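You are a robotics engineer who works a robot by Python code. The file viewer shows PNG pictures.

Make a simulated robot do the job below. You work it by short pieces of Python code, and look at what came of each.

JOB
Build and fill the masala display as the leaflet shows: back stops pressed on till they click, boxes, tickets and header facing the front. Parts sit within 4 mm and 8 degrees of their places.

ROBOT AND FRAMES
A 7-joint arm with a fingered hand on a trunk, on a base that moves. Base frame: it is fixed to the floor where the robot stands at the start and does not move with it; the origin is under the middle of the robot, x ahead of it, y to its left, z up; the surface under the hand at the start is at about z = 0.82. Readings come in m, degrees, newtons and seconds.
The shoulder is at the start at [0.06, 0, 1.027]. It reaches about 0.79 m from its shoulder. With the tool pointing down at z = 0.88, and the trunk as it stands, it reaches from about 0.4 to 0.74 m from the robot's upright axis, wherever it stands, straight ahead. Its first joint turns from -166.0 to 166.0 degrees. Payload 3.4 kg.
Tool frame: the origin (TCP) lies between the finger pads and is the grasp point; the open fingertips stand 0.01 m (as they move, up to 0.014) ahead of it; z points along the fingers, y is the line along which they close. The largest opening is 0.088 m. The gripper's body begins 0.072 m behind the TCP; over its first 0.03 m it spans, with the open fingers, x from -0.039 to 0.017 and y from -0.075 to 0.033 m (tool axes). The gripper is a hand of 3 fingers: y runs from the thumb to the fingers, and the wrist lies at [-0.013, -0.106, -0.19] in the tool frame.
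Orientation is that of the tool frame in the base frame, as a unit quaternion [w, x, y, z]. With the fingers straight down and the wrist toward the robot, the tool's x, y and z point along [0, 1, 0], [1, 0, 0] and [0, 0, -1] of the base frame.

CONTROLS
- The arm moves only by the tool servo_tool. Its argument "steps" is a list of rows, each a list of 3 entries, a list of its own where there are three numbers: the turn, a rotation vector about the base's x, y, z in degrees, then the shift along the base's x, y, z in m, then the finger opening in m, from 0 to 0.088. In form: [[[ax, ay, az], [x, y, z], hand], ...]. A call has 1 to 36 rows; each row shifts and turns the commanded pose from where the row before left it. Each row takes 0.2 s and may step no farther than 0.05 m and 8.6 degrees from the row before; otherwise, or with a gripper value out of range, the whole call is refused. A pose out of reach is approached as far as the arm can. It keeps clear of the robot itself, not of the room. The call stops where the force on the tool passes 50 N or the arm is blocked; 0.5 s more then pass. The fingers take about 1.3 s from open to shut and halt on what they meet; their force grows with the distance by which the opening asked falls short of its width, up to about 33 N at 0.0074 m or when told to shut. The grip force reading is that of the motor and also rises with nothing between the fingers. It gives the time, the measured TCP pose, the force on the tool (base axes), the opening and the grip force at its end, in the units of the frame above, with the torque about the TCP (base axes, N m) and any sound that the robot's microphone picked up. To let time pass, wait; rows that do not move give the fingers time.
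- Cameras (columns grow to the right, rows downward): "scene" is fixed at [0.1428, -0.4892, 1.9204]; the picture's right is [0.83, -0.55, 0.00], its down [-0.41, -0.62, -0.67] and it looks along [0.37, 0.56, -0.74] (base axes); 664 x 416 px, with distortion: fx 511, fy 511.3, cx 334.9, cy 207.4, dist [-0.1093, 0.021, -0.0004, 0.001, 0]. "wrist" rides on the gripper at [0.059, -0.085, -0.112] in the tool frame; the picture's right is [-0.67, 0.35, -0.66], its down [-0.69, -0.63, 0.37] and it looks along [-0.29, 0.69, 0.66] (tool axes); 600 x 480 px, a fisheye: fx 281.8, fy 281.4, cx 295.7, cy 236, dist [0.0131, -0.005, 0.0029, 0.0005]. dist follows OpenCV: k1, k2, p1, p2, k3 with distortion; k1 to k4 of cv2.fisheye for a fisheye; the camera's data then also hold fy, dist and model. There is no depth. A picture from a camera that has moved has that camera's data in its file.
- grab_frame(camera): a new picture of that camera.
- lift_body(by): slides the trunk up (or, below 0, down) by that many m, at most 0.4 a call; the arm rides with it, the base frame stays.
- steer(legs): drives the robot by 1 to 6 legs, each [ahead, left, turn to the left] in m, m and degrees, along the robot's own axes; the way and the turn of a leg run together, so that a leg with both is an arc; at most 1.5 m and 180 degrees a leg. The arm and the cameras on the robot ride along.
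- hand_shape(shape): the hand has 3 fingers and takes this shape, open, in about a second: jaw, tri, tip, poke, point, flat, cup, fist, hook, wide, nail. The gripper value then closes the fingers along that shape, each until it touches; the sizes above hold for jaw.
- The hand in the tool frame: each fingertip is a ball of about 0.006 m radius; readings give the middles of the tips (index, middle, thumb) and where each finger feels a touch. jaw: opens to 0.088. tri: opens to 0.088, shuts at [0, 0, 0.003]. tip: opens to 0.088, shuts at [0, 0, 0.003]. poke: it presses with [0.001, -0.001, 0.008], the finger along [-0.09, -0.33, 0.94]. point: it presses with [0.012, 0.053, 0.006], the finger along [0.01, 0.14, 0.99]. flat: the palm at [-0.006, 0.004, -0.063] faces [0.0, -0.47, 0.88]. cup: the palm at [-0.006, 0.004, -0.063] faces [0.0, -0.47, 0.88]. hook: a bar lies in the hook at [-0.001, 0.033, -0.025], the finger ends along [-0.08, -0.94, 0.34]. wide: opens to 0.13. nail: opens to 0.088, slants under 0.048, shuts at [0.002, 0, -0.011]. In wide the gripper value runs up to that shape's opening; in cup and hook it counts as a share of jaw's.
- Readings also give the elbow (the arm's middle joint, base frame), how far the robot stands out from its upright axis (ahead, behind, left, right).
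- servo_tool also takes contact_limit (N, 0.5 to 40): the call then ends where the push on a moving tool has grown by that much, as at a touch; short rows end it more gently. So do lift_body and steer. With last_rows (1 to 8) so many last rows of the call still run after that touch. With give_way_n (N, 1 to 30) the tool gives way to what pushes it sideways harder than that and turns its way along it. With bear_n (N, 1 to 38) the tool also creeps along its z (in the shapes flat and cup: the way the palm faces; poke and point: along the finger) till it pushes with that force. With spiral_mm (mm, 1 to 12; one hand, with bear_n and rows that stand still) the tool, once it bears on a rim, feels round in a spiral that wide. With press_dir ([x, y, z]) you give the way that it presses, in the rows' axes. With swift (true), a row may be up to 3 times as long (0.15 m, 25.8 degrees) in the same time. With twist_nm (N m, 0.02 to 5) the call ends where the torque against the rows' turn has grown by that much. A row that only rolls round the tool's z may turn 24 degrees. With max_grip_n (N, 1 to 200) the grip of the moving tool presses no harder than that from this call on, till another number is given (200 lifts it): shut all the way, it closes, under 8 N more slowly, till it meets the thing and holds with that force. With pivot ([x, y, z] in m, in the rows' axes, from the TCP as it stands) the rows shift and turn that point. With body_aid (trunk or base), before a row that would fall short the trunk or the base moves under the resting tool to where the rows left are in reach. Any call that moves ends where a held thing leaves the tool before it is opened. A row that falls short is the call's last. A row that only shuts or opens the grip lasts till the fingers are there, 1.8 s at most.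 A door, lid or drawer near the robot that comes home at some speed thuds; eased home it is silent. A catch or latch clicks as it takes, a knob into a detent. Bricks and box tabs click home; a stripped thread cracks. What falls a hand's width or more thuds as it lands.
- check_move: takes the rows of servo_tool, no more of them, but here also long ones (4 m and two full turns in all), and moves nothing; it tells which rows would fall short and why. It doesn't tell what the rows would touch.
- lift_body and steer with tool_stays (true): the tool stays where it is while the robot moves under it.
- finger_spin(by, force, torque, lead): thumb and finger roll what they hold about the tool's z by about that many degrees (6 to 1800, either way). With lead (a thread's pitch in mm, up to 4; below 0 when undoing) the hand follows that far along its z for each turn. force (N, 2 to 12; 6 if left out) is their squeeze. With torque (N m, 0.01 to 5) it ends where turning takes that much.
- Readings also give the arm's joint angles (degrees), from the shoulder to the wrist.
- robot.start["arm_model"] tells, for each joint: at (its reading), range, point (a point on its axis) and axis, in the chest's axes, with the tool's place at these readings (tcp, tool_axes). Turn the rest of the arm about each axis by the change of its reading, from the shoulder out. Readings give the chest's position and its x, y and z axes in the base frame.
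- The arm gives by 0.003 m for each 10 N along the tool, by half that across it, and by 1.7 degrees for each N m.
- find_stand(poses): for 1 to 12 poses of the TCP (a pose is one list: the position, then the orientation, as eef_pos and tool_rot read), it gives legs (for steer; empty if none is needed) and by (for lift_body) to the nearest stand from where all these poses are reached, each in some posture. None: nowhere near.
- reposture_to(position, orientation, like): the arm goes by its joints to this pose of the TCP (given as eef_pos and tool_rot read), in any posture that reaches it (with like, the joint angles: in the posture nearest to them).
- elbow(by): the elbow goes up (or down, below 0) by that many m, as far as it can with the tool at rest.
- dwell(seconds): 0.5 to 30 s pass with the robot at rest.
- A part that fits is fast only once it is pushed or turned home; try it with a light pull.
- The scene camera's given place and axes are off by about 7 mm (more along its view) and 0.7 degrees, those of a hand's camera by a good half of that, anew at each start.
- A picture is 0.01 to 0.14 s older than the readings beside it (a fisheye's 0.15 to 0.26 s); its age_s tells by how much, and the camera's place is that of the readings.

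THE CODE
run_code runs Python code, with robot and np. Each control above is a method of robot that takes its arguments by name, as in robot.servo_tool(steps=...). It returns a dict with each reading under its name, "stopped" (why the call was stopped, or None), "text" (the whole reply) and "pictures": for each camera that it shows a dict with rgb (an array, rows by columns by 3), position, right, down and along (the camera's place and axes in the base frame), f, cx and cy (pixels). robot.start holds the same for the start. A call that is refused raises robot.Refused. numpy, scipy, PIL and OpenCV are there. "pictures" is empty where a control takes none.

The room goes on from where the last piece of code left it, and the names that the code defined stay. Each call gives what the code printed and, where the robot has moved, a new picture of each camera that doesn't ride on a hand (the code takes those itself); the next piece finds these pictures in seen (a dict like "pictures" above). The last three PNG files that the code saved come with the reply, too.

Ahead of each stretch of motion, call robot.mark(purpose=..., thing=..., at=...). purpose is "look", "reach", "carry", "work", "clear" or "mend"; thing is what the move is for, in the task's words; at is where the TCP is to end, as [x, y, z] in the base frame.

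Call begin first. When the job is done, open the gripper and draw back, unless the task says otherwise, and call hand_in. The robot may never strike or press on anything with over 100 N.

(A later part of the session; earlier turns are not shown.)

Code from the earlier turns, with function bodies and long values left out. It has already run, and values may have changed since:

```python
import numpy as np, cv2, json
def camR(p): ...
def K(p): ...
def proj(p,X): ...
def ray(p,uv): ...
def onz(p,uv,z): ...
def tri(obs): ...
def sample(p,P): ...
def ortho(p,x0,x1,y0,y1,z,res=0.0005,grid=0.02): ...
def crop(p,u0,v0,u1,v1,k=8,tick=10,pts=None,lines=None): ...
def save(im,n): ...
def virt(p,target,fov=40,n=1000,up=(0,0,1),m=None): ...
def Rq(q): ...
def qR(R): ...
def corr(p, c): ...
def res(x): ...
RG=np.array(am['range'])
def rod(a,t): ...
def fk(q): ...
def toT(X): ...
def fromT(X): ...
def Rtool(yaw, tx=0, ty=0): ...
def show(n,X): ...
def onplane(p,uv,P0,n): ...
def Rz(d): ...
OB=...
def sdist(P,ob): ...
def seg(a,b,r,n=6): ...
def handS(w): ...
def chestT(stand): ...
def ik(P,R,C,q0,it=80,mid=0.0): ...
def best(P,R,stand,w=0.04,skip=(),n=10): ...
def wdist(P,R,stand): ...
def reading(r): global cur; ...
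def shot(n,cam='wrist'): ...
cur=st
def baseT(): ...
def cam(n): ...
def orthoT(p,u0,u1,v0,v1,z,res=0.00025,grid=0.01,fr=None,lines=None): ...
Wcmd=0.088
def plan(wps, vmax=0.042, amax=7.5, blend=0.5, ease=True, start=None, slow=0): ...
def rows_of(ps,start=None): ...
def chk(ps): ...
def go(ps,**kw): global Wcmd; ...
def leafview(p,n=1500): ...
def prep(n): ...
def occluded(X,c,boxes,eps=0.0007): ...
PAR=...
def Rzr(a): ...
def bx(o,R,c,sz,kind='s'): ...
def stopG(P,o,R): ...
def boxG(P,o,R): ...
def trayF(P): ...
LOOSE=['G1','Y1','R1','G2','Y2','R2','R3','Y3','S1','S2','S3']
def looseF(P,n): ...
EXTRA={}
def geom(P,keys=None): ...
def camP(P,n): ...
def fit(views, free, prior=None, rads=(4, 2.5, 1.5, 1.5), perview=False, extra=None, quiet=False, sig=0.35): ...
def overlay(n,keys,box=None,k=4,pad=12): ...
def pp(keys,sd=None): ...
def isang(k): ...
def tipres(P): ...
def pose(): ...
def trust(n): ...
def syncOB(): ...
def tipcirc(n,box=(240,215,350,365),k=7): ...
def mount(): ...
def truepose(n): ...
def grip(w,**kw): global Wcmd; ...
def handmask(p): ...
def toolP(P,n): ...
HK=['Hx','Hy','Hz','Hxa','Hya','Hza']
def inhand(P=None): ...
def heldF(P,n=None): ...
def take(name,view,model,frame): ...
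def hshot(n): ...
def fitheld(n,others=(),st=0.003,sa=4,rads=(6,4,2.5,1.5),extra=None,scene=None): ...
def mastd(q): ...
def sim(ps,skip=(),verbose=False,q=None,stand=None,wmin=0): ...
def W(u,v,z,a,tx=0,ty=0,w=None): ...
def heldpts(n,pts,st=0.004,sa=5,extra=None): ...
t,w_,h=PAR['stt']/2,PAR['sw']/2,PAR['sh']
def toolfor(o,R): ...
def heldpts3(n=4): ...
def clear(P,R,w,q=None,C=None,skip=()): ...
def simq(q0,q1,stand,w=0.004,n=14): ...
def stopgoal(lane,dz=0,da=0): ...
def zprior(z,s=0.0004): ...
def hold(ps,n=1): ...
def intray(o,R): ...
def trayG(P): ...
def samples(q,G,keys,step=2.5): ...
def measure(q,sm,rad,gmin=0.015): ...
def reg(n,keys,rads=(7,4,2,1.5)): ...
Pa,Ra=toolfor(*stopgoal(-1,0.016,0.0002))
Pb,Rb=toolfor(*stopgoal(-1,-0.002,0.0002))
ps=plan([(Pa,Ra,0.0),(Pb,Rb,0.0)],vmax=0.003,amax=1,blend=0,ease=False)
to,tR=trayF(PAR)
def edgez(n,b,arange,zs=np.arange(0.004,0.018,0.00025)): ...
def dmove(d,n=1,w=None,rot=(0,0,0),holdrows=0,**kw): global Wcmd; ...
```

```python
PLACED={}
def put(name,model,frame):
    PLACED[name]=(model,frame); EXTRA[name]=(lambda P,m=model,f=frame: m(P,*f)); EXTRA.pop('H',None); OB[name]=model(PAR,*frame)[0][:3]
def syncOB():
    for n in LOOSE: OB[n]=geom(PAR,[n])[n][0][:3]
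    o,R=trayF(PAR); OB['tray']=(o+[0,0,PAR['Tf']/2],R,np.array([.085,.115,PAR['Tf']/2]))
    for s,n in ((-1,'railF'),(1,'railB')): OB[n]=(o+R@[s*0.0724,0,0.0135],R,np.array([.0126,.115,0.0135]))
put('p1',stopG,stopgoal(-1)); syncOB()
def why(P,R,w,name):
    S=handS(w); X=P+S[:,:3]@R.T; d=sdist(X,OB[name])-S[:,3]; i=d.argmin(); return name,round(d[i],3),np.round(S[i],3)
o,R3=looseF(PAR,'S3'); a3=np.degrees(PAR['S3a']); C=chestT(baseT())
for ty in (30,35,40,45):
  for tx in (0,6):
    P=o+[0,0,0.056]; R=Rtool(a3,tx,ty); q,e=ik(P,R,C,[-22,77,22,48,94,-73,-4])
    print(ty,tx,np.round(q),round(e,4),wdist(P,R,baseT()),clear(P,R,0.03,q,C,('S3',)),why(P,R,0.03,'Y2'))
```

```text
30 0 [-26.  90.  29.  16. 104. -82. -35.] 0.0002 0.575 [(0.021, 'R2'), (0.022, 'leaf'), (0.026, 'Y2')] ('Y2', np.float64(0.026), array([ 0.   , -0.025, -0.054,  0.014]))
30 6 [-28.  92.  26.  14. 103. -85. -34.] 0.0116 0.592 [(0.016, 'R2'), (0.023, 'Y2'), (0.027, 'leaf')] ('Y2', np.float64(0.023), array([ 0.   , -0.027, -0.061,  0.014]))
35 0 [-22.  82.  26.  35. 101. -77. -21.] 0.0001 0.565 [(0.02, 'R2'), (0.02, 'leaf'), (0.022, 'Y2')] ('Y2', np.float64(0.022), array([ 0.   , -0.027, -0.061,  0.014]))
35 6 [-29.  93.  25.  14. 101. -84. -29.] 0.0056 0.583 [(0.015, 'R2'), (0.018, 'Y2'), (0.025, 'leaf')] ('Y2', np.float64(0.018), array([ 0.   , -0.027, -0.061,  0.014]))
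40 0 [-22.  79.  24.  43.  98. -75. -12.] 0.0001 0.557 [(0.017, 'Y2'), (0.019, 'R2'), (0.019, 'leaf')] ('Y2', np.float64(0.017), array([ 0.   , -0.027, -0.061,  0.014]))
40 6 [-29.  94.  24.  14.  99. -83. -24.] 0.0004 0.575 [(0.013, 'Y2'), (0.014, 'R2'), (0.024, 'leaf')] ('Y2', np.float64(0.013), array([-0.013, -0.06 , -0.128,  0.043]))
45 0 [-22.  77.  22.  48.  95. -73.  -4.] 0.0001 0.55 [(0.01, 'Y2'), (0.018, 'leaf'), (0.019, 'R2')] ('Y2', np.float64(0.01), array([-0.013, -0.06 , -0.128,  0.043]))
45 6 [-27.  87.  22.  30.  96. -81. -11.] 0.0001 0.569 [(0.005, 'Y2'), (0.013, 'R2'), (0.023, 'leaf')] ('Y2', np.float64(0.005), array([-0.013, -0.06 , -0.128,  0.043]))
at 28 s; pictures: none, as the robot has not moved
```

```python
trust('w12'); P0,R0=pose(); Wcmd=0.0
Rg=Rtool(a3,0,40); Pg=o+[0,0,0.056]; tg=toT(Pg)
Wsave=Wcmd; Wcmd=0.03
ps=plan([(P0+fromT([-0.004,0,0.075]),R0,0.03),W(0.74,0.22,0.975,-30,0,12),W(0.80,0.42,0.975,-75,0,32,0.036),W(0.915,0.432,0.955,a3,0,40),(Pg+fromT([0,0.004,0.045]),Rg,0.036)],slow=1,blend=0.6)
sim(ps,verbose=True,skip=()); chk(ps); Wcmd=Wsave
```

```text
[0.666 0.009 0.886] [  55.   26.    5.  131.  107.   31. -149.] 0.0 [(0.011, 'p1'), (0.031, 'railB'), (0.043, 'tray')]
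[0.665 0.014 0.922] [  56.   18.    6.  133.   98.   29. -136.] 0.0001 [(0.018, 'p1'), (0.067, 'railB'), (0.079, 'tray')]
[0.673 0.037 0.942] [  53.   12.    8.  136.   98.   25. -128.] 0.0001 [(0.032, 'p1'), (0.086, 'railB'), (0.099, 'tray')]
[0.686 0.073 0.95 ] [  49.    7.   12.  139.  105.   19. -123.] 0.0001 [(0.056, 'p1'), (0.093, 'railB'), (0.107, 'tray')]
[0.7   0.111 0.956] [  44.    4.   16.  141.  115.   12. -121.] 0.0002 [(0.091, 'p1'), (0.098, 'railB'), (0.104, 'leaf')]
[0.714 0.148 0.963] [  36.    3.   18.  140.  133.    5. -126.] 0.0002 [(0.098, 'leaf'), (0.104, 'railB'), (0.121, 'tray')]
[0.727 0.186 0.969] [  8.   2.  -1. 139.  79.  -3. -60.] 0.0006 [(0.092, 'leaf'), (0.096, 'S1'), (0.111, 'railB')]
[0.74  0.221 0.974] [  4.   3.   3. 137. 100. -10. -69.] 0.0002 [(0.081, 'S1'), (0.086, 'leaf'), (0.102, 'R1')]
[0.75  0.252 0.975] [ -1.   5.   6. 135.  98. -17. -55.] 0.0002 [(0.077, 'S1'), (0.081, 'leaf'), (0.095, 'R1')]
[0.759 0.282 0.975] [ -5.   8.   9. 132.  98. -25. -43.] 0.0002 [(0.076, 'leaf'), (0.081, 'S1'), (0.098, 'R1')]
[0.767 0.311 0.975] [ -9.  12.  12. 128. 100. -33. -34.] 0.0 [(0.071, 'leaf'), (0.088, 'S1'), (0.105, 'R1')]
[0.776 0.341 0.975] [-13.  17.  15. 123. 103. -41. -26.] 0.0001 [(0.067, 'leaf'), (0.101, 'S1'), (0.12, 'R1')]
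[0.785 0.371 0.975] [-17.  22.  16. 117. 106. -49. -20.] 0.0001 [(0.063, 'leaf'), (0.096, 'G2'), (0.111, 'S1')]
[0.795 0.399 0.975] [-21.  28.  17. 108. 108. -56. -14.] 0.0001 [(0.059, 'leaf'), (0.077, 'G2'), (0.093, 'Y2')]
[0.817 0.418 0.972] [-24.  35.  17.  98. 110. -63. -11.] 0.0001 [(0.053, 'leaf'), (0.071, 'Y2'), (0.072, 'G2')]
[0.853 0.425 0.966] [-26.  45.  15.  85. 111. -67. -10.] 0.0002 [(0.04, 'leaf'), (0.052, 'Y2'), (0.079, 'R2')]
[0.892 0.428 0.958] [-27.  55.  14.  68. 111. -72. -11.] 0.0 [(0.03, 'leaf'), (0.044, 'Y2'), (0.049, 'R2')]
[0.916 0.425 0.946] [-27.  63.  13.  56. 112. -74. -13.] 0.0 [(0.029, 'leaf'), (0.035, 'R2'), (0.042, 'S3')]
[0.93  0.419 0.934] [-27.  67.  12.  51. 112. -74. -14.] 0.0002 [(0.022, 'leaf'), (0.028, 'R2'), (0.031, 'S3')]
[0.937 0.415 0.926] [-27.  70.  12.  47. 111. -73. -15.] 0.0001 [(0.018, 'leaf'), (0.025, 'S3'), (0.027, 'R2')]
[0.94  0.412 0.922] [-27.  71.  12.  46. 111. -73. -16.] 0.0001 [(0.015, 'leaf'), (0.023, 'S3'), (0.027, 'R2')]
sim rows 21 err 0.0006 q [-27.  71.  12.  46. 111. -73. -16.] mast 0.114 lim j4 6 dq 67 clear [(0.011, 'p1'), (0.015, 'leaf'), (0.023, 'S3'), (0.027, 'R2')]
check: every row is in reach
fingertips at the last pose, as now bent (base frame): [[0.776, 0.677, 0.924], [0.766, 0.673, 0.915], [0.769, 0.685, 0.922]]
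at 28 s; pictures: scene
```

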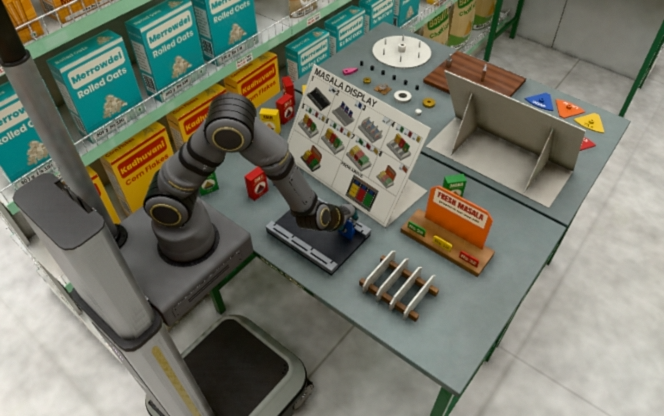

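```python
C=chestT(baseT())
Pu=P0+fromT([-0.004,0,0.072]); qu,_=ik(Pu,R0,C,cur['joint angles'])
for wp in (W(0.85,0.44,0.96,-90,0,38),W(0.81,0.43,0.97,-85,0,36)):
    qw,e=ik(wp[0],wp[1],C,[-24,35,17,98,110,-63,-11]); print(np.round(qw)); simq(qu,qw,baseT(),0.03,12)
```

```text
[-29.  50.  15.  77. 113. -74.  -5.]
[0.663 0.009 0.936] tilt 8 0.114 [(0.03, 'p1'), (0.081, 'railB'), (0.093, 'tray')]
[0.701 0.019 0.93 ] tilt 5 0.114 [(0.023, 'p1'), (0.072, 'railB'), (0.084, 'leaf')]
[0.741 0.036 0.927] tilt 4 0.114 [(0.049, 'leaf'), (0.052, 'p1'), (0.069, 'railB')]
[0.78  0.061 0.926] tilt 5 0.114 [(0.016, 'leaf'), (0.081, 'railB'), (0.095, 'table')]
[0.816 0.094 0.926] tilt 7 0.114 [(-0.01, 'leaf'), (0.095, 'table'), (0.105, 'railB')]
[0.847 0.134 0.928] tilt 10 0.114 [(-0.01, 'leaf'), (0.097, 'table'), (0.133, 'railB')]
[0.872 0.18  0.931] tilt 13 0.114 [(-0.014, 'leaf'), (0.1, 'table'), (0.148, 'S1')]
[0.888 0.23  0.935] tilt 17 0.114 [(-0.016, 'leaf'), (0.104, 'table'), (0.144, 'S1')]
[0.894 0.283 0.94 ] tilt 22 0.114 [(-0.009, 'leaf'), (0.108, 'table'), (0.112, 'S3')]
[0.89  0.337 0.946] tilt 27 0.114 [(-0.01, 'leaf'), (0.072, 'S3'), (0.089, 'Y2')]
[0.876 0.39  0.953] tilt 32 0.114 [(-0.001, 'leaf'), (0.049, 'Y2'), (0.067, 'S3')]
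[0.85 0.44 0.96] tilt 38 0.114 [(0.046, 'Y2'), (0.056, 'leaf'), (0.074, 'R2')]
[-28.  39.  17.  93. 112. -70.  -3.]
[0.663 0.009 0.936] tilt 8 0.114 [(0.03, 'p1'), (0.081, 'railB'), (0.093, 'tray')]
[0.696 0.025 0.93 ] tilt 5 0.114 [(0.021, 'p1'), (0.072, 'railB'), (0.088, 'tray')]
[0.73  0.047 0.926] tilt 5 0.114 [(0.046, 'p1'), (0.059, 'leaf'), (0.068, 'railB')]
[0.762 0.075 0.925] tilt 6 0.114 [(0.032, 'leaf'), (0.073, 'railB'), (0.087, 'p1')]
[0.791 0.109 0.925] tilt 8 0.114 [(0.009, 'leaf'), (0.088, 'railB'), (0.094, 'table')]
[0.816 0.149 0.927] tilt 10 0.114 [(-0.008, 'leaf'), (0.095, 'table'), (0.108, 'railB')]
[0.835 0.192 0.931] tilt 13 0.114 [(-0.01, 'leaf'), (0.099, 'table'), (0.118, 'S1')]
[0.847 0.239 0.936] tilt 16 0.114 [(-0.011, 'leaf'), (0.103, 'table'), (0.12, 'S1')]
[0.851 0.287 0.942] tilt 20 0.114 [(-0.009, 'leaf'), (0.11, 'table'), (0.127, 'S3')]
[0.847 0.336 0.95 ] tilt 25 0.114 [(-0.003, 'leaf'), (0.091, 'Y2'), (0.101, 'S3')]
[0.833 0.384 0.959] tilt 30 0.114 [(0.02, 'leaf'), (0.065, 'Y2'), (0.091, 'G2')]
[0.81 0.43 0.97] tilt 36 0.114 [(0.066, 'G2'), (0.068, 'leaf'), (0.069, 'Y2')]
at 28 s; pictures: none, as the robot has not moved
```

```python
Pu=P0+fromT([-0.004,0,0.085]); qu,_=ik(Pu,R0,C,cur['joint angles'])
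wp=W(0.75,0.33,0.985,-52,0,22)
qw,e=ik(wp[0],wp[1],C,[-11,14,13,126,101,-36,-30]); print(np.round(qw)); simq(qu,qw,baseT(),0.03,12)
Wsave=Wcmd; Wcmd=0.03
ps2=plan([W(0.81,0.425,0.975,-80,0,34,0.036),W(0.915,0.432,0.955,a3,0,40),(Pg+fromT([0,0.004,0.043]),Rg,0.036)],slow=1,blend=0.6,start=wp[:2]); sim(ps2,q=qw); Wcmd=Wsave
```

```text
[-11.   8.  15. 130. 107. -35. -35.]
[0.663 0.009 0.949] tilt 8 0.114 [(0.042, 'p1'), (0.094, 'railB'), (0.106, 'tray')]
[0.684 0.032 0.948] tilt 6 0.114 [(0.037, 'p1'), (0.092, 'railB'), (0.106, 'tray')]
[0.703 0.058 0.948] tilt 6 0.114 [(0.048, 'p1'), (0.089, 'railB'), (0.094, 'leaf')]
[0.72  0.085 0.948] tilt 7 0.114 [(0.073, 'p1'), (0.081, 'leaf'), (0.09, 'railB')]
[0.735 0.114 0.95 ] tilt 8 0.114 [(0.071, 'leaf'), (0.092, 'railB'), (0.104, 'p1')]
[0.747 0.144 0.953] tilt 9 0.114 [(0.064, 'leaf'), (0.096, 'railB'), (0.113, 'tray')]
[0.756 0.175 0.956] tilt 11 0.114 [(0.06, 'leaf'), (0.097, 'S1'), (0.101, 'railB')]
[0.761 0.206 0.96 ] tilt 13 0.114 [(0.06, 'leaf'), (0.08, 'S1'), (0.11, 'railB')]
[0.764 0.238 0.965] tilt 14 0.114 [(0.063, 'leaf'), (0.073, 'S1'), (0.105, 'R1')]
[0.762 0.27  0.971] tilt 17 0.114 [(0.07, 'leaf'), (0.078, 'S1'), (0.1, 'R1')]
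[0.758 0.3   0.977] tilt 19 0.114 [(0.08, 'leaf'), (0.085, 'S1'), (0.1, 'R1')]
[0.75  0.33  0.985] tilt 22 0.114 [(0.093, 'leaf'), (0.094, 'S1'), (0.103, 'R1')]
sim rows 11 err 0.0002 q [-27.  71.  12.  46. 111. -73. -16.] mast 0.114 lim j4 20 dq 15 clear [(0.016, 'leaf'), (0.022, 'S3'), (0.025, 'R2'), (0.044, 'Y2')]
at 28 s; pictures: none, as the robot has not moved
```

```python
def repost(P,R,q):
    return reading(robot.reposture_to(position=[float(x) for x in P],orientation=[float(x) for x in qR(R)],like=[float(x) for x in q]))
robot.mark(purpose='clear',thing='back stop',at=list(Pu))
Wcmd=0.036
ps=[(P0,R0,0.036)]+plan([(Pu,R0,0.036)],vmax=0.035)
go(ps)
robot.mark(purpose='reach',thing='back stop',at=list(Pg))
repost(wp[0],wp[1],qw)
ps=hold(plan([W(0.81,0.425,0.975,-80,0,34,0.036),W(0.915,0.432,0.955,a3,0,40),(Pg+fromT([0,0.004,0.043]),Rg,0.036)],slow=1,blend=0.6,vmax=0.035)); sim(ps)
if cur['stopped'] is None:
    go(ps); shot('w13'); shot('s13','scene')
    reg('w13',['S3','Y3','R2','R3','Y2'])
    P,R=truepose('w13'); o,R3=looseF(PAR,'S3'); print('TCP in stop frame',(P-o)@R3*1000)
    save(overlay('w13',['S3','Y3','R2','R3','Y2'],(0,0,600,480),2),'a.png')
```

```text
t 31.2 stop None T [0.6624 0.0082 0.9486] F [-0.1, -1.4, -0.2] M [0.02, -0.01, 0.01] w 0.0366 g 0.0 q [54.5, 13.0, 4.2, 131.7, 87.3, 30.0, -125.0]
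    joints allow a turn about the tool's z of: [20.0, -190.0]
   off aim mm [-0.2 -1.1 -0.1] deg [-0.1   0.09  0.08]
t 34.1 stop None T [0.7496 0.3293 0.9853] F [1.0, 0.2, -0.5] M [0.02, -0.01, 0.02] w 0.0366 g 0.0 q [-8.0, 8.8, 17.0, 129.4, 106.6, -35.0, -36.1]
sim rows 13 err 0.0001 q [-26.  71.  14.  46. 110. -73. -15.] mast 0.114 lim j4 20 dq 13 clear [(0.016, 'leaf'), (0.022, 'S3'), (0.025, 'R2'), (0.044, 'Y2')]
t 37.3 stop None T [0.9398 0.4126 0.9193] F [0.3, 1.2, -0.1] M [-0.01, -0.01, 0.02] w 0.0366 g 0.0 q [-26.2, 72.0, 12.8, 44.4, 110.8, -73.1, -16.1]
    joints allow a turn about the tool's z of: [20.0, -250.0]
   off aim mm [-0.4  0.5 -0.6] deg [-0.03 -0.23 -0.13]
[('w13', 513, 0.23)]
w13_0=0.03  w13_1=-0.09  w13_2=0.35  w13_3=1.37  w13_4=-1.04  w13_5=0.48
TCP in stop frame [-4.8776 -0.1609 98.9136]
at 37 s; pictures: scene, a.png
```

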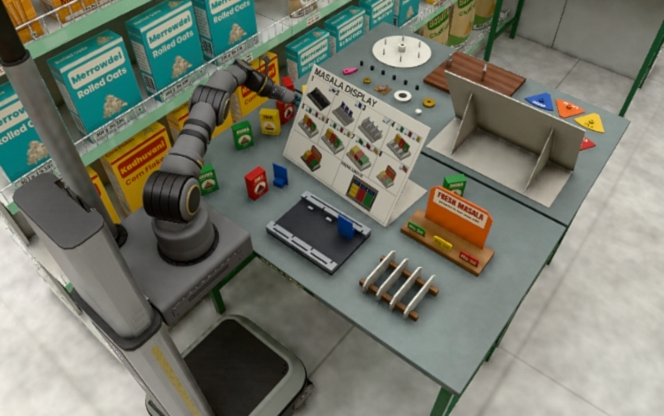

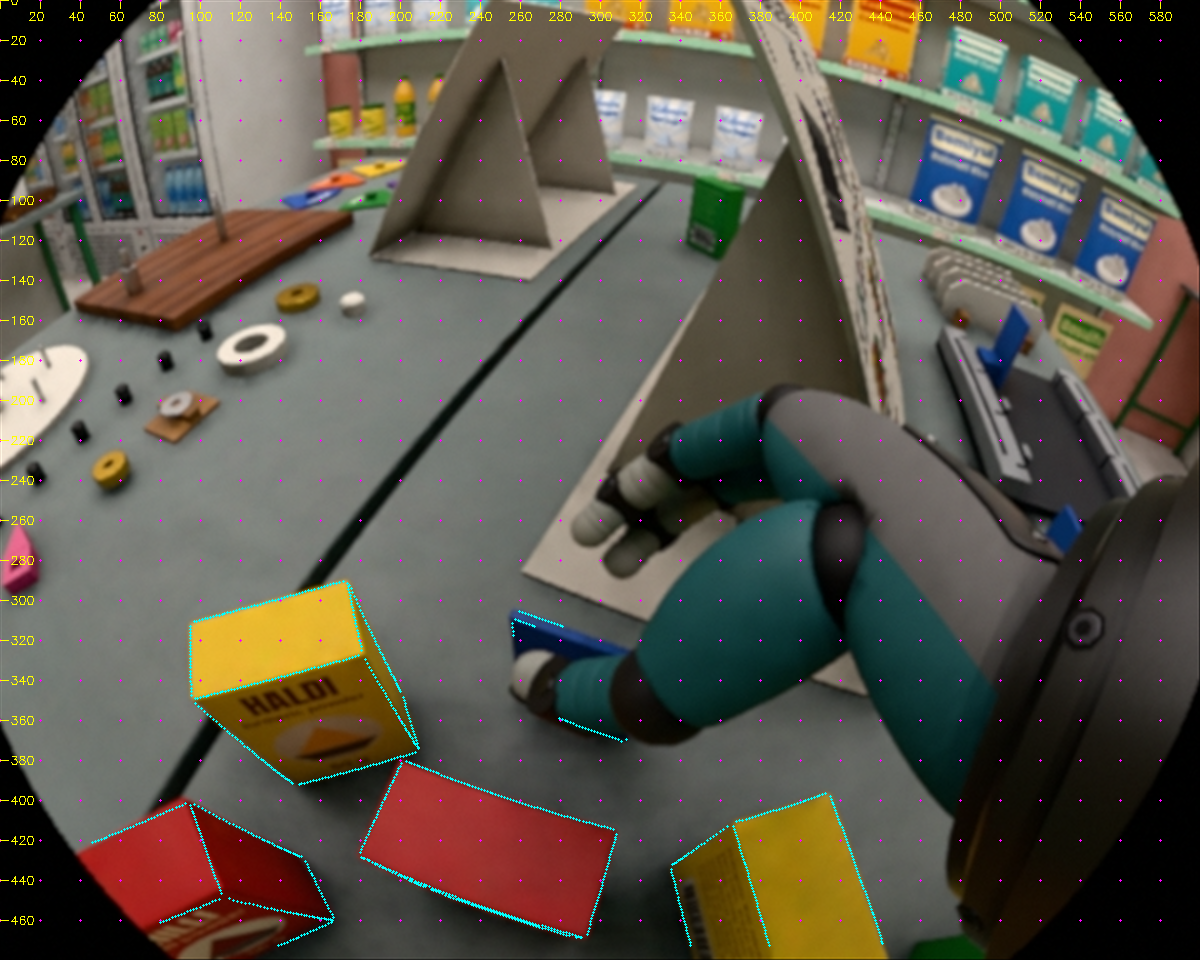

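```python
trust('w13')
ps=plan([(Pg+[0,0,0.028],Rg,0.036),(Pg,Rg,0.036)],vmax=0.008,blend=0,ease=False)
robot.mark(purpose='reach',thing='back stop',at=list(Pg))
go(ps,contact_limit=2.5)
if cur['stopped'] is None:
    shot('w14'); reg('w14',['S3','Y3','R2','Y2'],rads=(5,3,2,1.5)); P,R=truepose('w14'); d=(P-o)@R3*1000; print('TCP in stop frame',d)
    if abs(d[0])<4:
        grip(0.0); hshot('w15'); reg('w15',['Y3','R2','Y2'],rads=(5,3,2,1.5))
        take('S3','w15',stopG,looseF(PAR,'S3')); pp(HK)
        save(np.hstack([overlay('w14',['H'],(180,200,400,400),4),overlay('w15',['H'],(180,200,400,400),4)]),'a.png')
```

```text
t 39.8 stop None T [0.941  0.408  0.8762] F [-0.5, 0.1, -0.1] M [0.0, 0.04, 0.0] w 0.0366 g 0.1 q [-26.3, 78.0, 12.3, 41.5, 109.5, -71.0, -13.7]
    joints allow a turn about the tool's z of: [10.0, -250.0]
   off aim mm [ 0.7 -0.2 -0.7] deg [-0.03 -0.23 -0.13]
[('w14', 526, 0.36)]
w14_0=0.21  w14_1=-0.15  w14_2=0.27  w14_3=1.87  w14_4=0.06  w14_5=0.24
TCP in stop frame [-0.1622  0.5969 56.4615]
t 42.1 stop None T [0.9408 0.4078 0.8765] F [-0.1, 0.1, 1.9] M [-0.05, -0.02, 0.03] w 0.0 g 33.2 q [-26.3, 77.9, 12.3, 41.6, 109.4, -71.0, -13.6]
    mean force: [-0.14, 0.06, 0.1] | touch: [[0.0047, 0.0002, 0.0021], [-0.0091, -0.0017, 0.0027], [0.0012, -0.0037, 0.0012]] | joints allow a turn about the tool's z of: [10.0, -250.0]
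[('w15', 473, 0.36)]
w15_0=0.23  w15_1=-0.14  w15_2=0.27  w15_3=1.46  w15_4=0.06  w15_5=-0.29
Hx=-36.47  Hy=0.25  Hz=42.81  Hxa=0.00  Hya=0.00  Hza=0.00
at 42 s; pictures: scene, a.png
```

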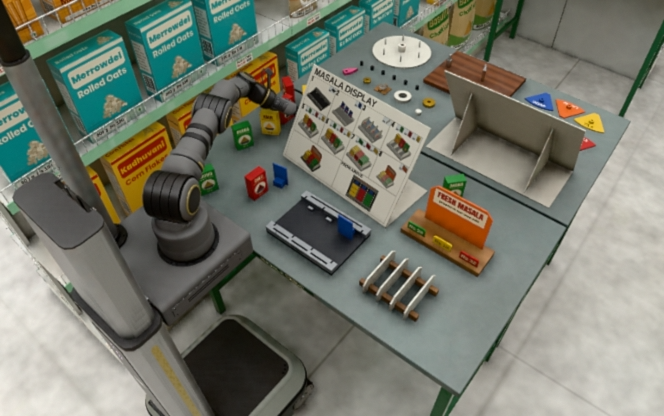

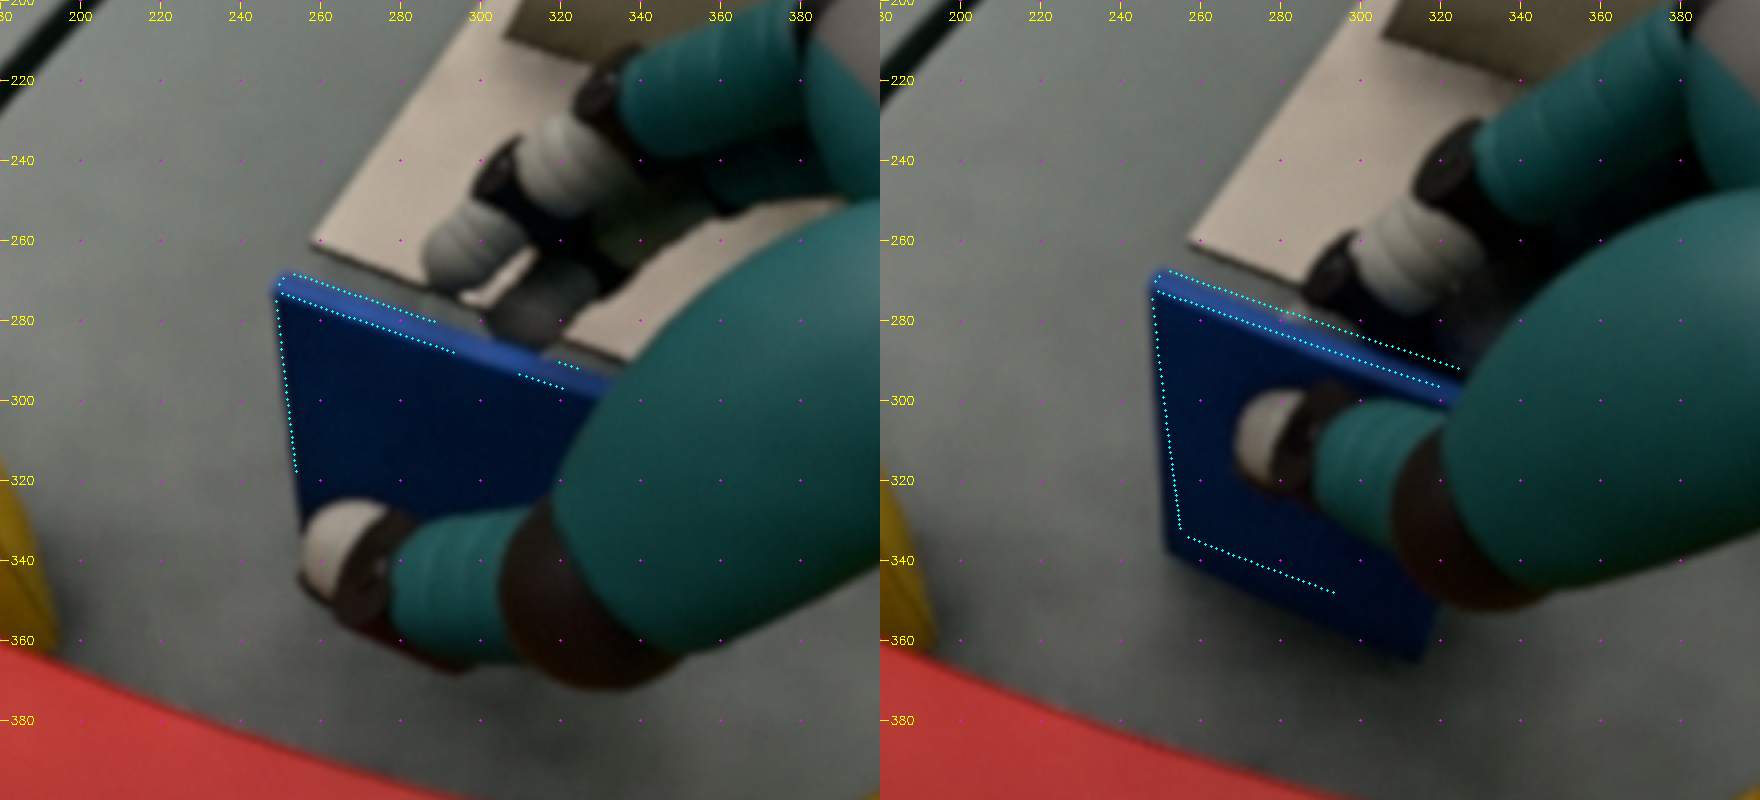

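```python
heldpts('w15',[((-t,w_,0),(251.5,337.5)),((-t,-w_,0),(314.5,365.5)),((t,w_,h),(251,267.5)),((-t,w_,h),(247.3,272))],st=0.002)
fitheld('w15',rads=(2,1.5),st=0.0015); HELD0=[PAR[k] for k in HK]
trust('w15'); P0,R0=pose()
wpA=W(0.765,0.36,0.995,-58,0,28)
psA=plan([(P0+fromT([-0.002,0.004,0.045]),R0,0.0),W(0.915,0.435,0.975,a3,0,40),W(0.81,0.425,0.99,-80,0,36),wpA],blend=0.6,vmax=0.035); qA=sim(psA); chk(psA)
Pp,Rp=toolfor(*stopgoal(1,0.045)); print(toT(Pp))
for q0 in ([53,35,6,123,75,55,-99],[30,35,-20,123,90,55,-99]):
    qg,e=ik(Pp,Rp,C,q0); print(np.round(qg),e)
qg,e=ik(Pp,Rp,C,[40,30,0,123,85,55,-99]); print(np.round(qg)); simq(qA,qg,baseT(),0.004,12)
sim(plan([toolfor(*stopgoal(1,0))+(0.0,)],start=(Pp,Rp)),q=qg,verbose=True)
```

```text
Hx=-35.69  Hy=-5.56  Hz=42.25  Hxa=0.40  Hya=2.96  Hza=-3.60
[ 0.6  0.2 -0.5 -0.5 -0.1  0.   0.1  0. ]
[('w15', 106, 0.16)]
Hx=-35.30(0.54)  Hy=-6.49(0.52)  Hz=42.01(1.15)  Hxa=0.37(0.40)  Hya=3.76(0.39)  Hza=-3.22(0.45)
held origin T [0.9409 0.4149 0.8223] rot(T) [-95.42   3.77   0.26]
sim rows 11 err 0.0001 q [-13.  12.  18. 125. 105. -41. -24.] mast 0.114 lim j4 22 dq 14 clear [(0.016, 'leaf'), (0.017, 'H-Y2'), (0.019, 'H-table'), (0.029, 'H-R2')]
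check: every row is in reach
fingertips at the last pose, as now bent (base frame): [[0.625, 0.578, 0.995], [0.616, 0.57, 0.988], [0.614, 0.582, 0.994]]
[0.6681 0.1423 0.9308]
[ 52.  28.   6. 127.  72.  56. -97.] 4.0301106054980464e-05
[  29.   29.  -18.  127.   80.   65. -100.] 0.00019983075365143525
[ 43.  28.  -4. 127.  75.  60. -98.]
[0.765 0.36  0.995] tilt 28 0.114 [(0.07, 'H-S1'), (0.073, 'H-leaf'), (0.084, 'H-R1'), (0.095, 'leaf')]
[0.777 0.34  0.978] tilt 26 0.114 [(0.054, 'H-leaf'), (0.055, 'H-S1'), (0.075, 'leaf'), (0.083, 'H-R1')]
[0.785 0.319 0.964] tilt 25 0.114 [(0.04, 'H-leaf'), (0.047, 'H-S1'), (0.059, 'leaf'), (0.085, 'H-table')]
[0.788 0.296 0.95 ] tilt 24 0.114 [(0.031, 'H-leaf'), (0.04, 'H-S1'), (0.048, 'leaf'), (0.071, 'H-table')]
[0.786 0.274 0.939] tilt 25 0.114 [(0.025, 'H-leaf'), (0.038, 'H-S1'), (0.043, 'leaf'), (0.06, 'H-table')]
[0.779 0.251 0.93 ] tilt 26 0.114 [(0.025, 'H-leaf'), (0.04, 'leaf'), (0.046, 'H-S1'), (0.051, 'H-table')]
[0.769 0.229 0.924] tilt 28 0.114 [(0.029, 'H-leaf'), (0.041, 'H-railB'), (0.043, 'leaf'), (0.044, 'H-table')]
[0.754 0.208 0.919] tilt 30 0.114 [(0.028, 'H-railB'), (0.037, 'H-leaf'), (0.04, 'H-table'), (0.043, 'H-tray')]
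[0.736 0.189 0.918] tilt 32 0.114 [(0.017, 'H-railB'), (0.034, 'H-tray'), (0.039, 'H-table'), (0.049, 'H-leaf')]
[0.716 0.172 0.919] tilt 35 0.114 [(0.014, 'H-railB'), (0.031, 'H-tray'), (0.04, 'H-table'), (0.056, 'railB')]
[0.693 0.156 0.923] tilt 37 0.114 [(0.018, 'H-railB'), (0.035, 'H-tray'), (0.046, 'H-table'), (0.06, 'railB')]
[0.668 0.142 0.93 ] tilt 40 0.114 [(0.027, 'H-railB'), (0.044, 'H-tray'), (0.055, 'H-table'), (0.069, 'railB')]
[0.668 0.142 0.908] [  43.   32.   -3.  126.   78.   59. -102.] 0.0 [(0.006, 'H-railB'), (0.023, 'H-tray'), (0.033, 'H-table'), (0.048, 'railB')]
[0.668 0.142 0.886] [  44.   37.   -3.  124.   80.   58. -106.] 0.0 [(0.0, 'H-tray'), (0.003, 'H-railB'), (0.011, 'H-table'), (0.027, 'railB')]
sim rows 2 err 0.0 q [  44.   37.   -3.  124.   80.   58. -106.] mast 0.114 lim j4 21 dq 5 clear [(0.0, 'H-tray'), (0.003, 'H-railB'), (0.011, 'H-table'), (0.027, 'railB')]
at 42 s; pictures: scene
```

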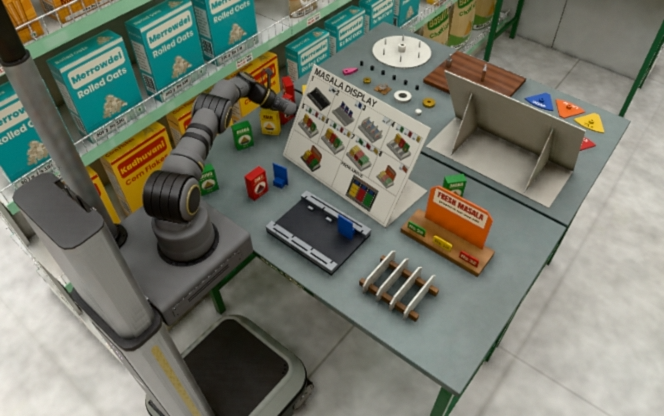

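```python
wpA=W(0.755,0.36,1.0,-58,0,28)
psA=plan([(P0+fromT([-0.002,0.003,0.05]),R0,0.0),W(0.915,0.433,0.98,a3,0,40),W(0.81,0.425,0.995,-80,0,36),wpA],blend=0.6,vmax=0.035); qA=sim(psA)
PAR['Hya']+=np.radians(2); PAR['Hy']-=0.002
Pp,Rp=toolfor(*stopgoal(1,0.066)); qg,e=ik(Pp,Rp,C,[40,30,0,123,85,55,-99])
robot.mark(purpose='carry',thing='back stop',at=list(toolfor(*stopgoal(1))[0]))
go(psA)
if cur['stopped'] is None and 'touch' in cur['text']:
    simq(np.array(cur['joint angles']),qg,baseT(),0.004,8)
    repost(Pp,Rp,qg); hshot('w16'); reg('w16',['tray'])
    save(overlay('w16',['H','tray'],(160,200,400,440),5),'a.png')
```

```text
sim rows 11 err 0.0001 q [-13.  10.  19. 127. 107. -42. -24.] mast 0.114 lim j4 20 dq 14 clear [(0.015, 'leaf'), (0.019, 'H-table'), (0.021, 'H-Y2'), (0.03, 'Y2')]
t 45.5 stop None T [0.7555 0.3603 0.9998] F [1.2, 0.6, -0.4] M [-0.01, 0.02, -0.01] w 0.0 g 33.4 q [-13.9, 10.5, 17.7, 126.2, 106.9, -42.2, -24.7]
    touch: [[0.0047, -0.0004, 0.0021], [-0.0076, -0.0019, 0.0025], [0.0006, -0.0035, 0.0015]] | joints allow a turn about the tool's z of: [270.0, -360.0]
   off aim mm [ 0.5  0.3 -0.2] deg [-0.58  0.17 -0.57]
[0.758 0.358 0.999] tilt 28 0.114 [(0.068, 'H-S1'), (0.079, 'H-R1'), (0.082, 'H-leaf'), (0.103, 'leaf')]
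[0.778 0.327 0.977] tilt 25 0.114 [(0.052, 'H-S1'), (0.054, 'H-leaf'), (0.072, 'leaf'), (0.082, 'H-R1')]
[0.785 0.293 0.959] tilt 25 0.114 [(0.037, 'H-leaf'), (0.041, 'H-S1'), (0.054, 'leaf'), (0.079, 'H-table')]
[0.781 0.258 0.946] tilt 26 0.114 [(0.032, 'H-leaf'), (0.043, 'H-S1'), (0.048, 'leaf'), (0.066, 'H-table')]
[0.766 0.224 0.938] tilt 29 0.114 [(0.038, 'H-leaf'), (0.045, 'H-S1'), (0.049, 'H-railB'), (0.053, 'leaf')]
[0.74  0.192 0.935] tilt 32 0.114 [(0.035, 'H-railB'), (0.052, 'H-tray'), (0.055, 'H-leaf'), (0.056, 'H-table')]
[0.707 0.165 0.94 ] tilt 36 0.114 [(0.034, 'H-railB'), (0.051, 'H-tray'), (0.062, 'H-table'), (0.077, 'railB')]
[0.668 0.142 0.951] tilt 40 0.114 [(0.048, 'H-railB'), (0.065, 'H-tray'), (0.076, 'H-table'), (0.085, 'H-p1')]
Traceback (most recent call last):
  File "code45", line 10, in <module>
    repost(Pp,Rp,qg); hshot('w16'); reg('w16',['tray'])
    ~~~~~~^^^^^^^^^^
  File "code42", line 3, in repost
    return reading(robot.reposture_to(position=[float(x) for x in P],orientation=[float(x) for x in qR(R)],like=[float(x) for x in q]))
                   ~~~~~~~~~~~~~~~~~~^^^^^^^^^^^^^^^^^^^^^^^^^^^^^^^^^^^^^^^^^^^^^^^^^^^^^^^^^^^^^^^^^^^^^^^^^^^^^^^^^^^^^^^^^^^^^^^^^
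Refused: it found no way there; nothing moved
at 45 s; pictures: scene
```

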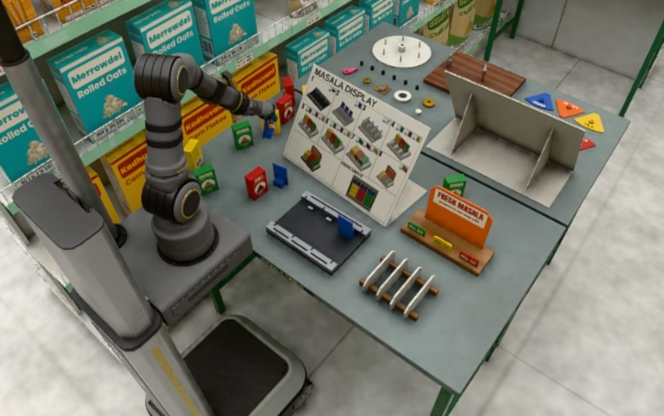

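```python
def jpath(q0,q1,n,w,stand=None):
    C=chestT(stand or baseT()); out=[]
    for t in np.linspace(0,1,n+1):
        p,R,_,_=fk(q0+(q1-q0)*t); out.append((C[0]+C[1]@p,C[1]@R,w))
    return out
q0=np.array(cur['joint angles']); jp=jpath(q0,qg,6,0.0)
wps=[(P+[0,0,0.012*np.sin(np.pi*(i+1)/6)]+fromT([-0.01*np.sin(np.pi*(i+1)/6),0,0]),R,w) for i,(P,R,w) in enumerate(jp[1:-1])]+[(Pp,Rp,0.0)]
ps=plan(wps,vmax=0.03,amax=6); sim(ps,verbose=True); chk(ps)
```

```text
[0.76  0.35  0.995] [-12.  10.  17. 127. 106. -38. -28.] 0.0 [(0.064, 'H-S1'), (0.076, 'H-R1'), (0.078, 'H-leaf'), (0.099, 'leaf')]
[0.769 0.332 0.985] [ -8.  10.  14. 128. 104. -29. -34.] 0.0002 [(0.055, 'H-S1'), (0.065, 'H-leaf'), (0.077, 'H-R1'), (0.086, 'leaf')]
[0.775 0.314 0.976] [ -4.  10.  12. 128. 103. -21. -41.] 0.0001 [(0.049, 'H-S1'), (0.056, 'H-leaf'), (0.075, 'leaf'), (0.08, 'H-R1')]
[0.776 0.295 0.969] [  0.  11.  10. 129. 102. -13. -48.] 0.0002 [(0.042, 'H-S1'), (0.05, 'H-leaf'), (0.069, 'leaf'), (0.082, 'H-R1')]
[0.774 0.275 0.963] [  8.  12.  11. 129. 106.  -5. -61.] 0.0002 [(0.037, 'H-S1'), (0.047, 'H-leaf'), (0.066, 'leaf'), (0.08, 'S1')]
[0.769 0.255 0.957] [ 13.  12.  10. 130.  79.   4. -43.] 0.0002 [(0.038, 'H-S1'), (0.048, 'H-leaf'), (0.065, 'leaf'), (0.074, 'S1')]
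[0.761 0.236 0.952] [ 20.  13.  11. 130.  85.  12. -57.] 0.0001 [(0.036, 'H-S1'), (0.05, 'H-leaf'), (0.063, 'H-railB'), (0.067, 'leaf')]
[0.75  0.217 0.949] [ 25.  15.   9. 130.  85.  20. -66.] 0.0001 [(0.039, 'H-S1'), (0.053, 'H-railB'), (0.056, 'H-leaf'), (0.069, 'H-table')]
[0.737 0.199 0.946] [ 29.  16.   6. 130.  83.  28. -73.] 0.0001 [(0.046, 'H-railB'), (0.05, 'H-S1'), (0.062, 'H-tray'), (0.064, 'H-leaf')]
[0.722 0.183 0.945] [ 33.  18.   4. 130.  81.  37. -80.] 0.0001 [(0.041, 'H-railB'), (0.058, 'H-tray'), (0.064, 'H-S1'), (0.066, 'H-table')]
[0.705 0.168 0.946] [ 38.  20.   2. 129.  79.  45. -86.] 0.0001 [(0.04, 'H-railB'), (0.057, 'H-tray'), (0.067, 'H-table'), (0.08, 'H-S1')]
[0.687 0.155 0.949] [ 42.  21.   0. 129.  77.  53. -92.] 0.0001 [(0.044, 'H-railB'), (0.061, 'H-tray'), (0.072, 'H-table'), (0.086, 'railB')]
[0.674 0.146 0.951] [ 45.  23.  -1. 128.  75.  58. -96.] 0.0 [(0.047, 'H-railB'), (0.064, 'H-tray'), (0.075, 'H-table'), (0.089, 'H-p1')]
[0.668 0.142 0.952] [ 46.  24.  -1. 128.  74.  61. -97.] 0.0 [(0.049, 'H-railB'), (0.066, 'H-tray'), (0.077, 'H-table'), (0.085, 'H-p1')]
sim rows 14 err 0.0002 q [ 46.  24.  -1. 128.  74.  61. -97.] mast 0.114 lim j4 17 dq 27 clear [(0.036, 'H-S1'), (0.04, 'H-railB'), (0.047, 'H-leaf'), (0.057, 'H-tray')]
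check: every row is in reach
fingertips at the last pose, as now bent (base frame): [[0.594, 0.345, 0.954], [0.596, 0.335, 0.944], [0.586, 0.338, 0.951]]
at 45 s; pictures: scene
```

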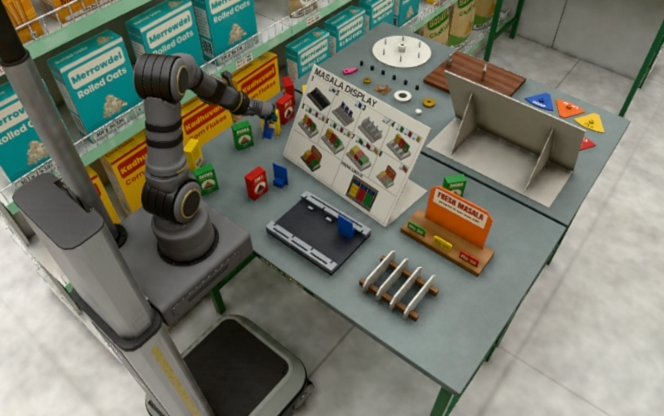

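```python
Pq,Rq_=toolfor(*stopgoal(1,0.028))
ps=hold(plan(wps[:-1]+[(Pp+[0,0,-0.008],Rp,0.0),(Pq,Rq_,0.0)],vmax=0.03,amax=6,slow=1)); sim(ps)
robot.mark(purpose='carry',thing='back stop',at=list(Pq))
go(ps); hshot('w16'); reg('w16',['tray'])
save(overlay('w16',['H','tray'],(160,200,400,440),5),'a.png')
```

```text
sim rows 17 err 0.0002 q [  48.   31.    1.  126.   77.   58. -104.] mast 0.114 lim j4 17 dq 26 clear [(0.011, 'H-railB'), (0.028, 'H-tray'), (0.036, 'H-S1'), (0.039, 'H-table')]
t 49.3 stop None T [0.6683 0.1432 0.9299] F [-0.3, 0.2, 0.5] M [-0.02, 0.0, -0.01] w 0.0 g 33.0 q [119.9, 118.0, 89.0, 126.2, 102.0, -61.5, -172.7]
    touch: [[0.005, 0.0013, 0.0017], [-0.0096, -0.002, 0.0022], [0.0013, -0.0038, 0.0018]] | out of reach, approached as far as the arm can: row 14 (row 14: joint 2, 7 at its end (1 is at the shoulder); short by 0.004 m and 1.0 degrees) | joints allow a turn about the tool's z of: [360.0, 0.0]
   off aim mm [ 0.1  0.8 15.8] deg [-0.37  0.68  0.09]
[('w16', 184, 0.11)]
w16_0=-0.01  w16_1=0.00  w16_2=0.03  w16_3=0.04  w16_4=-0.14  w16_5=0.16
at 49 s; pictures: scene, a.png
```

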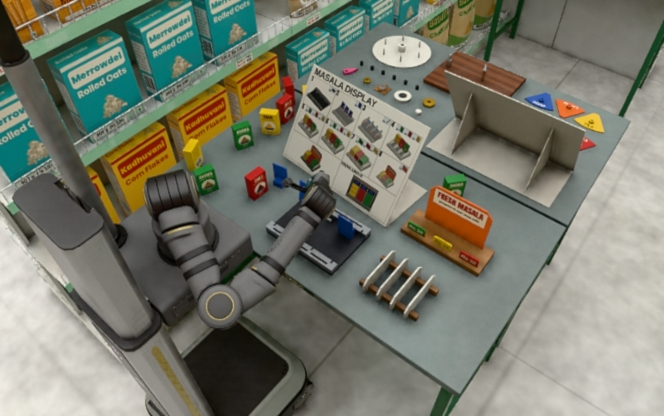

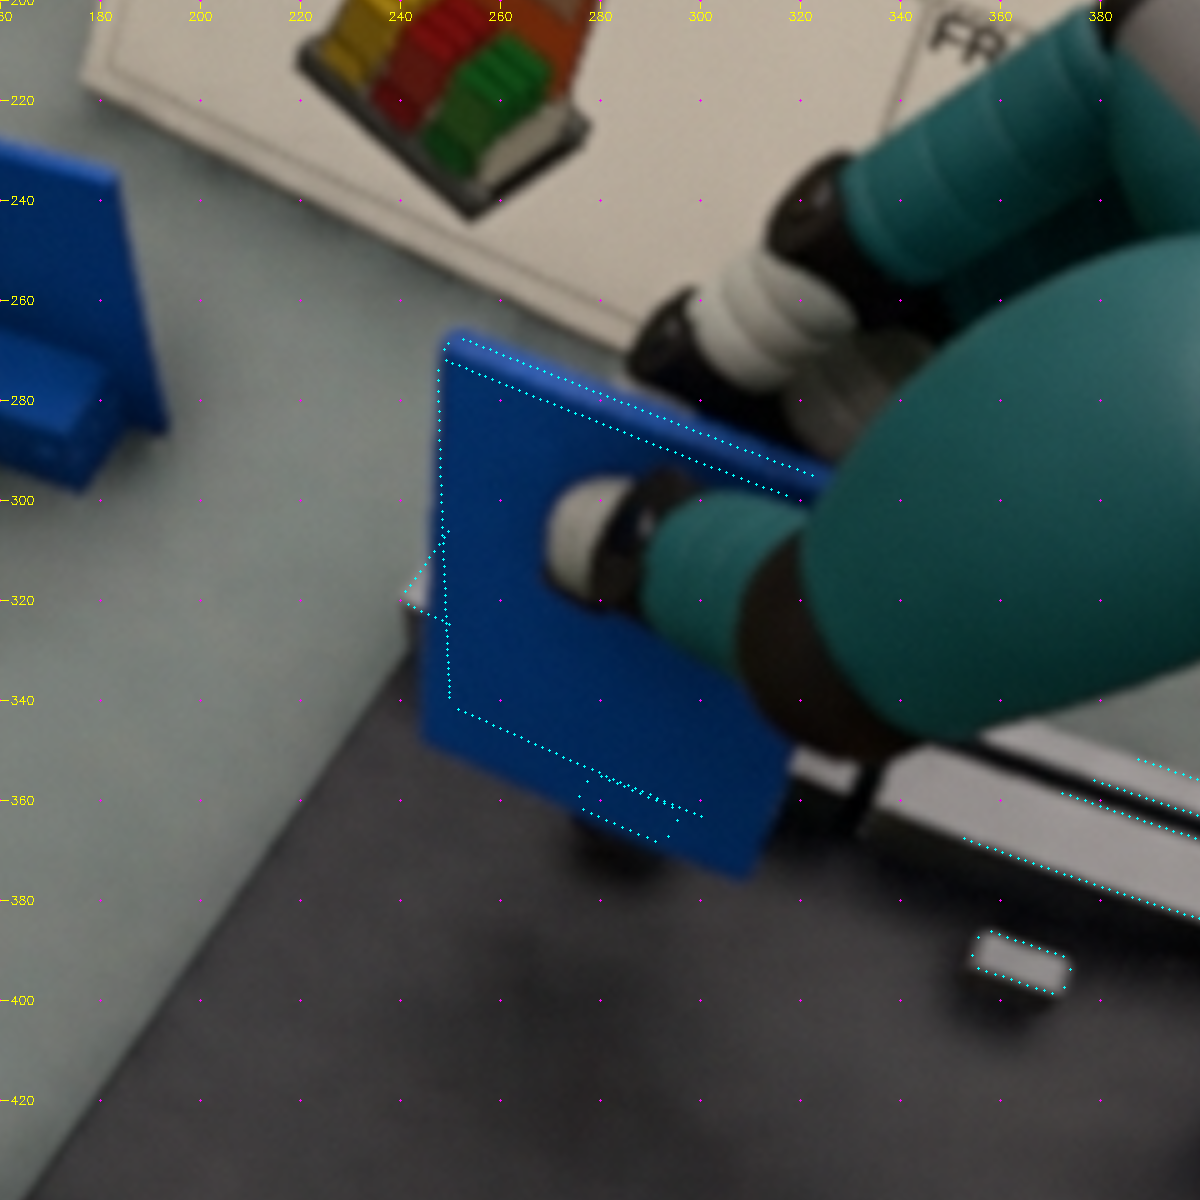

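```python
heldpts('w16',[((-t,w_,0),(244,348.3)),((-t,-w_,0),(309,377)),((t,w_,h),(251.5,265.3)),((-t,w_,h),(247.7,269.8))],st=0.004,sa=8)
fitheld('w16',rads=(2,1.5),st=0.0015); intray(*heldF(PAR))
save(overlay('w16',['H','tray'],(160,200,400,440),5),'a.png')
def manifold(P,R,q,C,step=8,n=45):
    res=[]
    for s in (-1,1):
        qq=np.array(q,float); prev=None; L=[]
        for i in range(n):
            p,Rr,pts,axs=fk(qq); J=np.r_[np.cross(axs,p-pts).T,0.2*axs.T]; nv=np.linalg.svd(J)[2][-1]
            if prev is None: nv=nv*s*np.sign(nv[np.abs(nv).argmax()])
            elif nv@prev<0: nv=-nv
            prev=nv; q2=qq+nv*step
            if (q2<RG[:,0]).any() or (q2>RG[:,1]).any(): break
            qq,e=ik(P,R,C,q2); L.append(qq)
        res+=L[::-1] if s<0 else [np.array(q,float)]+L
    return res
C=chestT(baseT()); P0,R0=truepose('w16')
Pq,Rq_=toolfor(*stopgoal(1,0.03))
for q0 in (cur['joint angles'],[48,31,1,126,77,58,-104]):
    q,e=ik(Pq,Rq_,C,q0); print(e)
    for qq in manifold(Pq,Rq_,q,C,12)[::2]: print(np.round(qq),np.round(toT(C[0]+C[1]@fk(qq)[2][3]),2))
print(cur['elbow'],cur['chest position'])
```

```text
Hx=-33.21  Hy=-16.32  Hz=39.92  Hxa=0.89  Hya=12.14  Hza=-2.84
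[ 0.2 -0.  -0.1 -0.1 -0.2  0.4  0.2 -0.4]
[('w16', 117, 0.19)]
Hx=-32.83(0.41)  Hy=-16.48(0.30)  Hz=39.26(0.76)  Hxa=1.08(0.36)  Hya=12.15(0.35)  Hza=-2.60(0.40)
held origin T [0.6572 0.1425 0.8774] rot(T) [0.77 7.16 0.26]
in tray mm [27.2 66.3 56.5] ypr [0.75 7.16 0.26]
0.02008626401271966
[ 125.  117.   83.  132.   96.  -53. -171.] [0.24 0.03 0.99]
[ 125.  117.   83.  132.   96.  -53. -171.] [0.24 0.03 0.99]
[ 125.  117.   83.  132.   96.  -53. -171.] [0.24 0.03 0.99]
[ 125.  117.   83.  132.   96.  -53. -171.] [0.24 0.03 0.99]
[ 125.  117.   83.  132.   96.  -53. -171.] [0.24 0.03 0.99]
[ 125.  117.   83.  132.   96.  -53. -171.] [0.24 0.03 0.99]
[ 125.  117.   83.  132.   96.  -53. -171.] [0.24 0.03 0.99]
[ 125.  117.   83.  132.   96.  -53. -171.] [0.24 0.03 0.99]
[ 125.  117.   83.  132.   96.  -53. -171.] [0.24 0.03 0.99]
[ 125.  117.   83.  132.   96.  -53. -171.] [0.24 0.03 0.99]
[ 125.  117.   83.  132.   96.  -53. -171.] [0.24 0.03 0.99]
[ 125.  117.   83.  132.   96.  -53. -171.] [0.24 0.03 0.99]
[ 125.  117.   83.  132.   96.  -53. -171.] [0.24 0.03 0.99]
[ 125.  117.   83.  132.   96.  -53. -171.] [0.24 0.03 0.99]
[ 125.  117.   83.  132.   96.  -53. -171.] [0.24 0.03 0.99]
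[ 125.  117.   83.  132.   96.  -53. -171.] [0.24 0.03 0.99]
[ 125.  117.   83.  132.   96.  -53. -171.] [0.24 0.03 0.99]
[ 125.  117.   83.  132.   96.  -53. -171.] [0.24 0.03 0.99]
[ 125.  117.   83.  132.   96.  -53. -171.] [0.24 0.03 0.99]
[ 125.  117.   83.  132.   96.  -53. -171.] [0.24 0.03 0.99]
[ 125.  117.   83.  132.   96.  -53. -171.] [0.24 0.03 0.99]
[ 125.  117.   83.  132.   96.  -53. -171.] [0.24 0.03 0.99]
[ 125.  117.   83.  132.   96.  -53. -171.] [0.24 0.03 0.99]
4.0117054058526226e-05
[ -17.   73.  -67.  128.  123.  114. -102.] [0.59 0.28 1.18]
[ -10.   60.  -60.  128.  112.  103. -108.] [0.58 0.25 1.23]
[   0.   48.  -49.  128.  103.   91. -112.] [0.55 0.21 1.27]
[  13.   40.  -36.  128.   96.   81. -114.] [0.52 0.17 1.29]
[  28.   35.  -21.  128.   90.   72. -114.] [0.49 0.14 1.31]
[  43.   33.   -5.  128.   85.   64. -114.] [0.47 0.12 1.31]
[  59.   33.   10.  128.   80.   57. -113.] [0.44 0.09 1.31]
[  74.   36.   25.  128.   73.   49. -111.] [0.41 0.07 1.3 ]
[  87.   42.   39.  128.   64.   41. -106.] [0.38 0.04 1.29]
[ 98.  49.  50. 128.  51.  34. -98.] [0.34 0.02 1.27]
[105.  56.  57. 128.  36.  28. -87.] [0.31 0.01 1.24]
[109.  63.  62. 128.  19.  25. -73.] [ 0.29 -0.    1.21]
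[113.  69.  66. 128.   1.  24. -58.] [ 0.28 -0.01  1.19]
[115.  76.  69. 128. -16.  25. -44.] [ 0.26 -0.01  1.16]
[118.  83.  72. 128. -33.  27. -30.] [ 0.25 -0.01  1.13]
[121.  92.  75. 128. -50.  33. -17.] [ 0.24 -0.01  1.09]
[124. 105.  78. 128. -65.  42.  -8.] [0.23 0.01 1.04]
[0.2362, 0.0969, 0.989] [0.1952, 0.3103, 1.1114]
at 49 s; pictures: a.png
```

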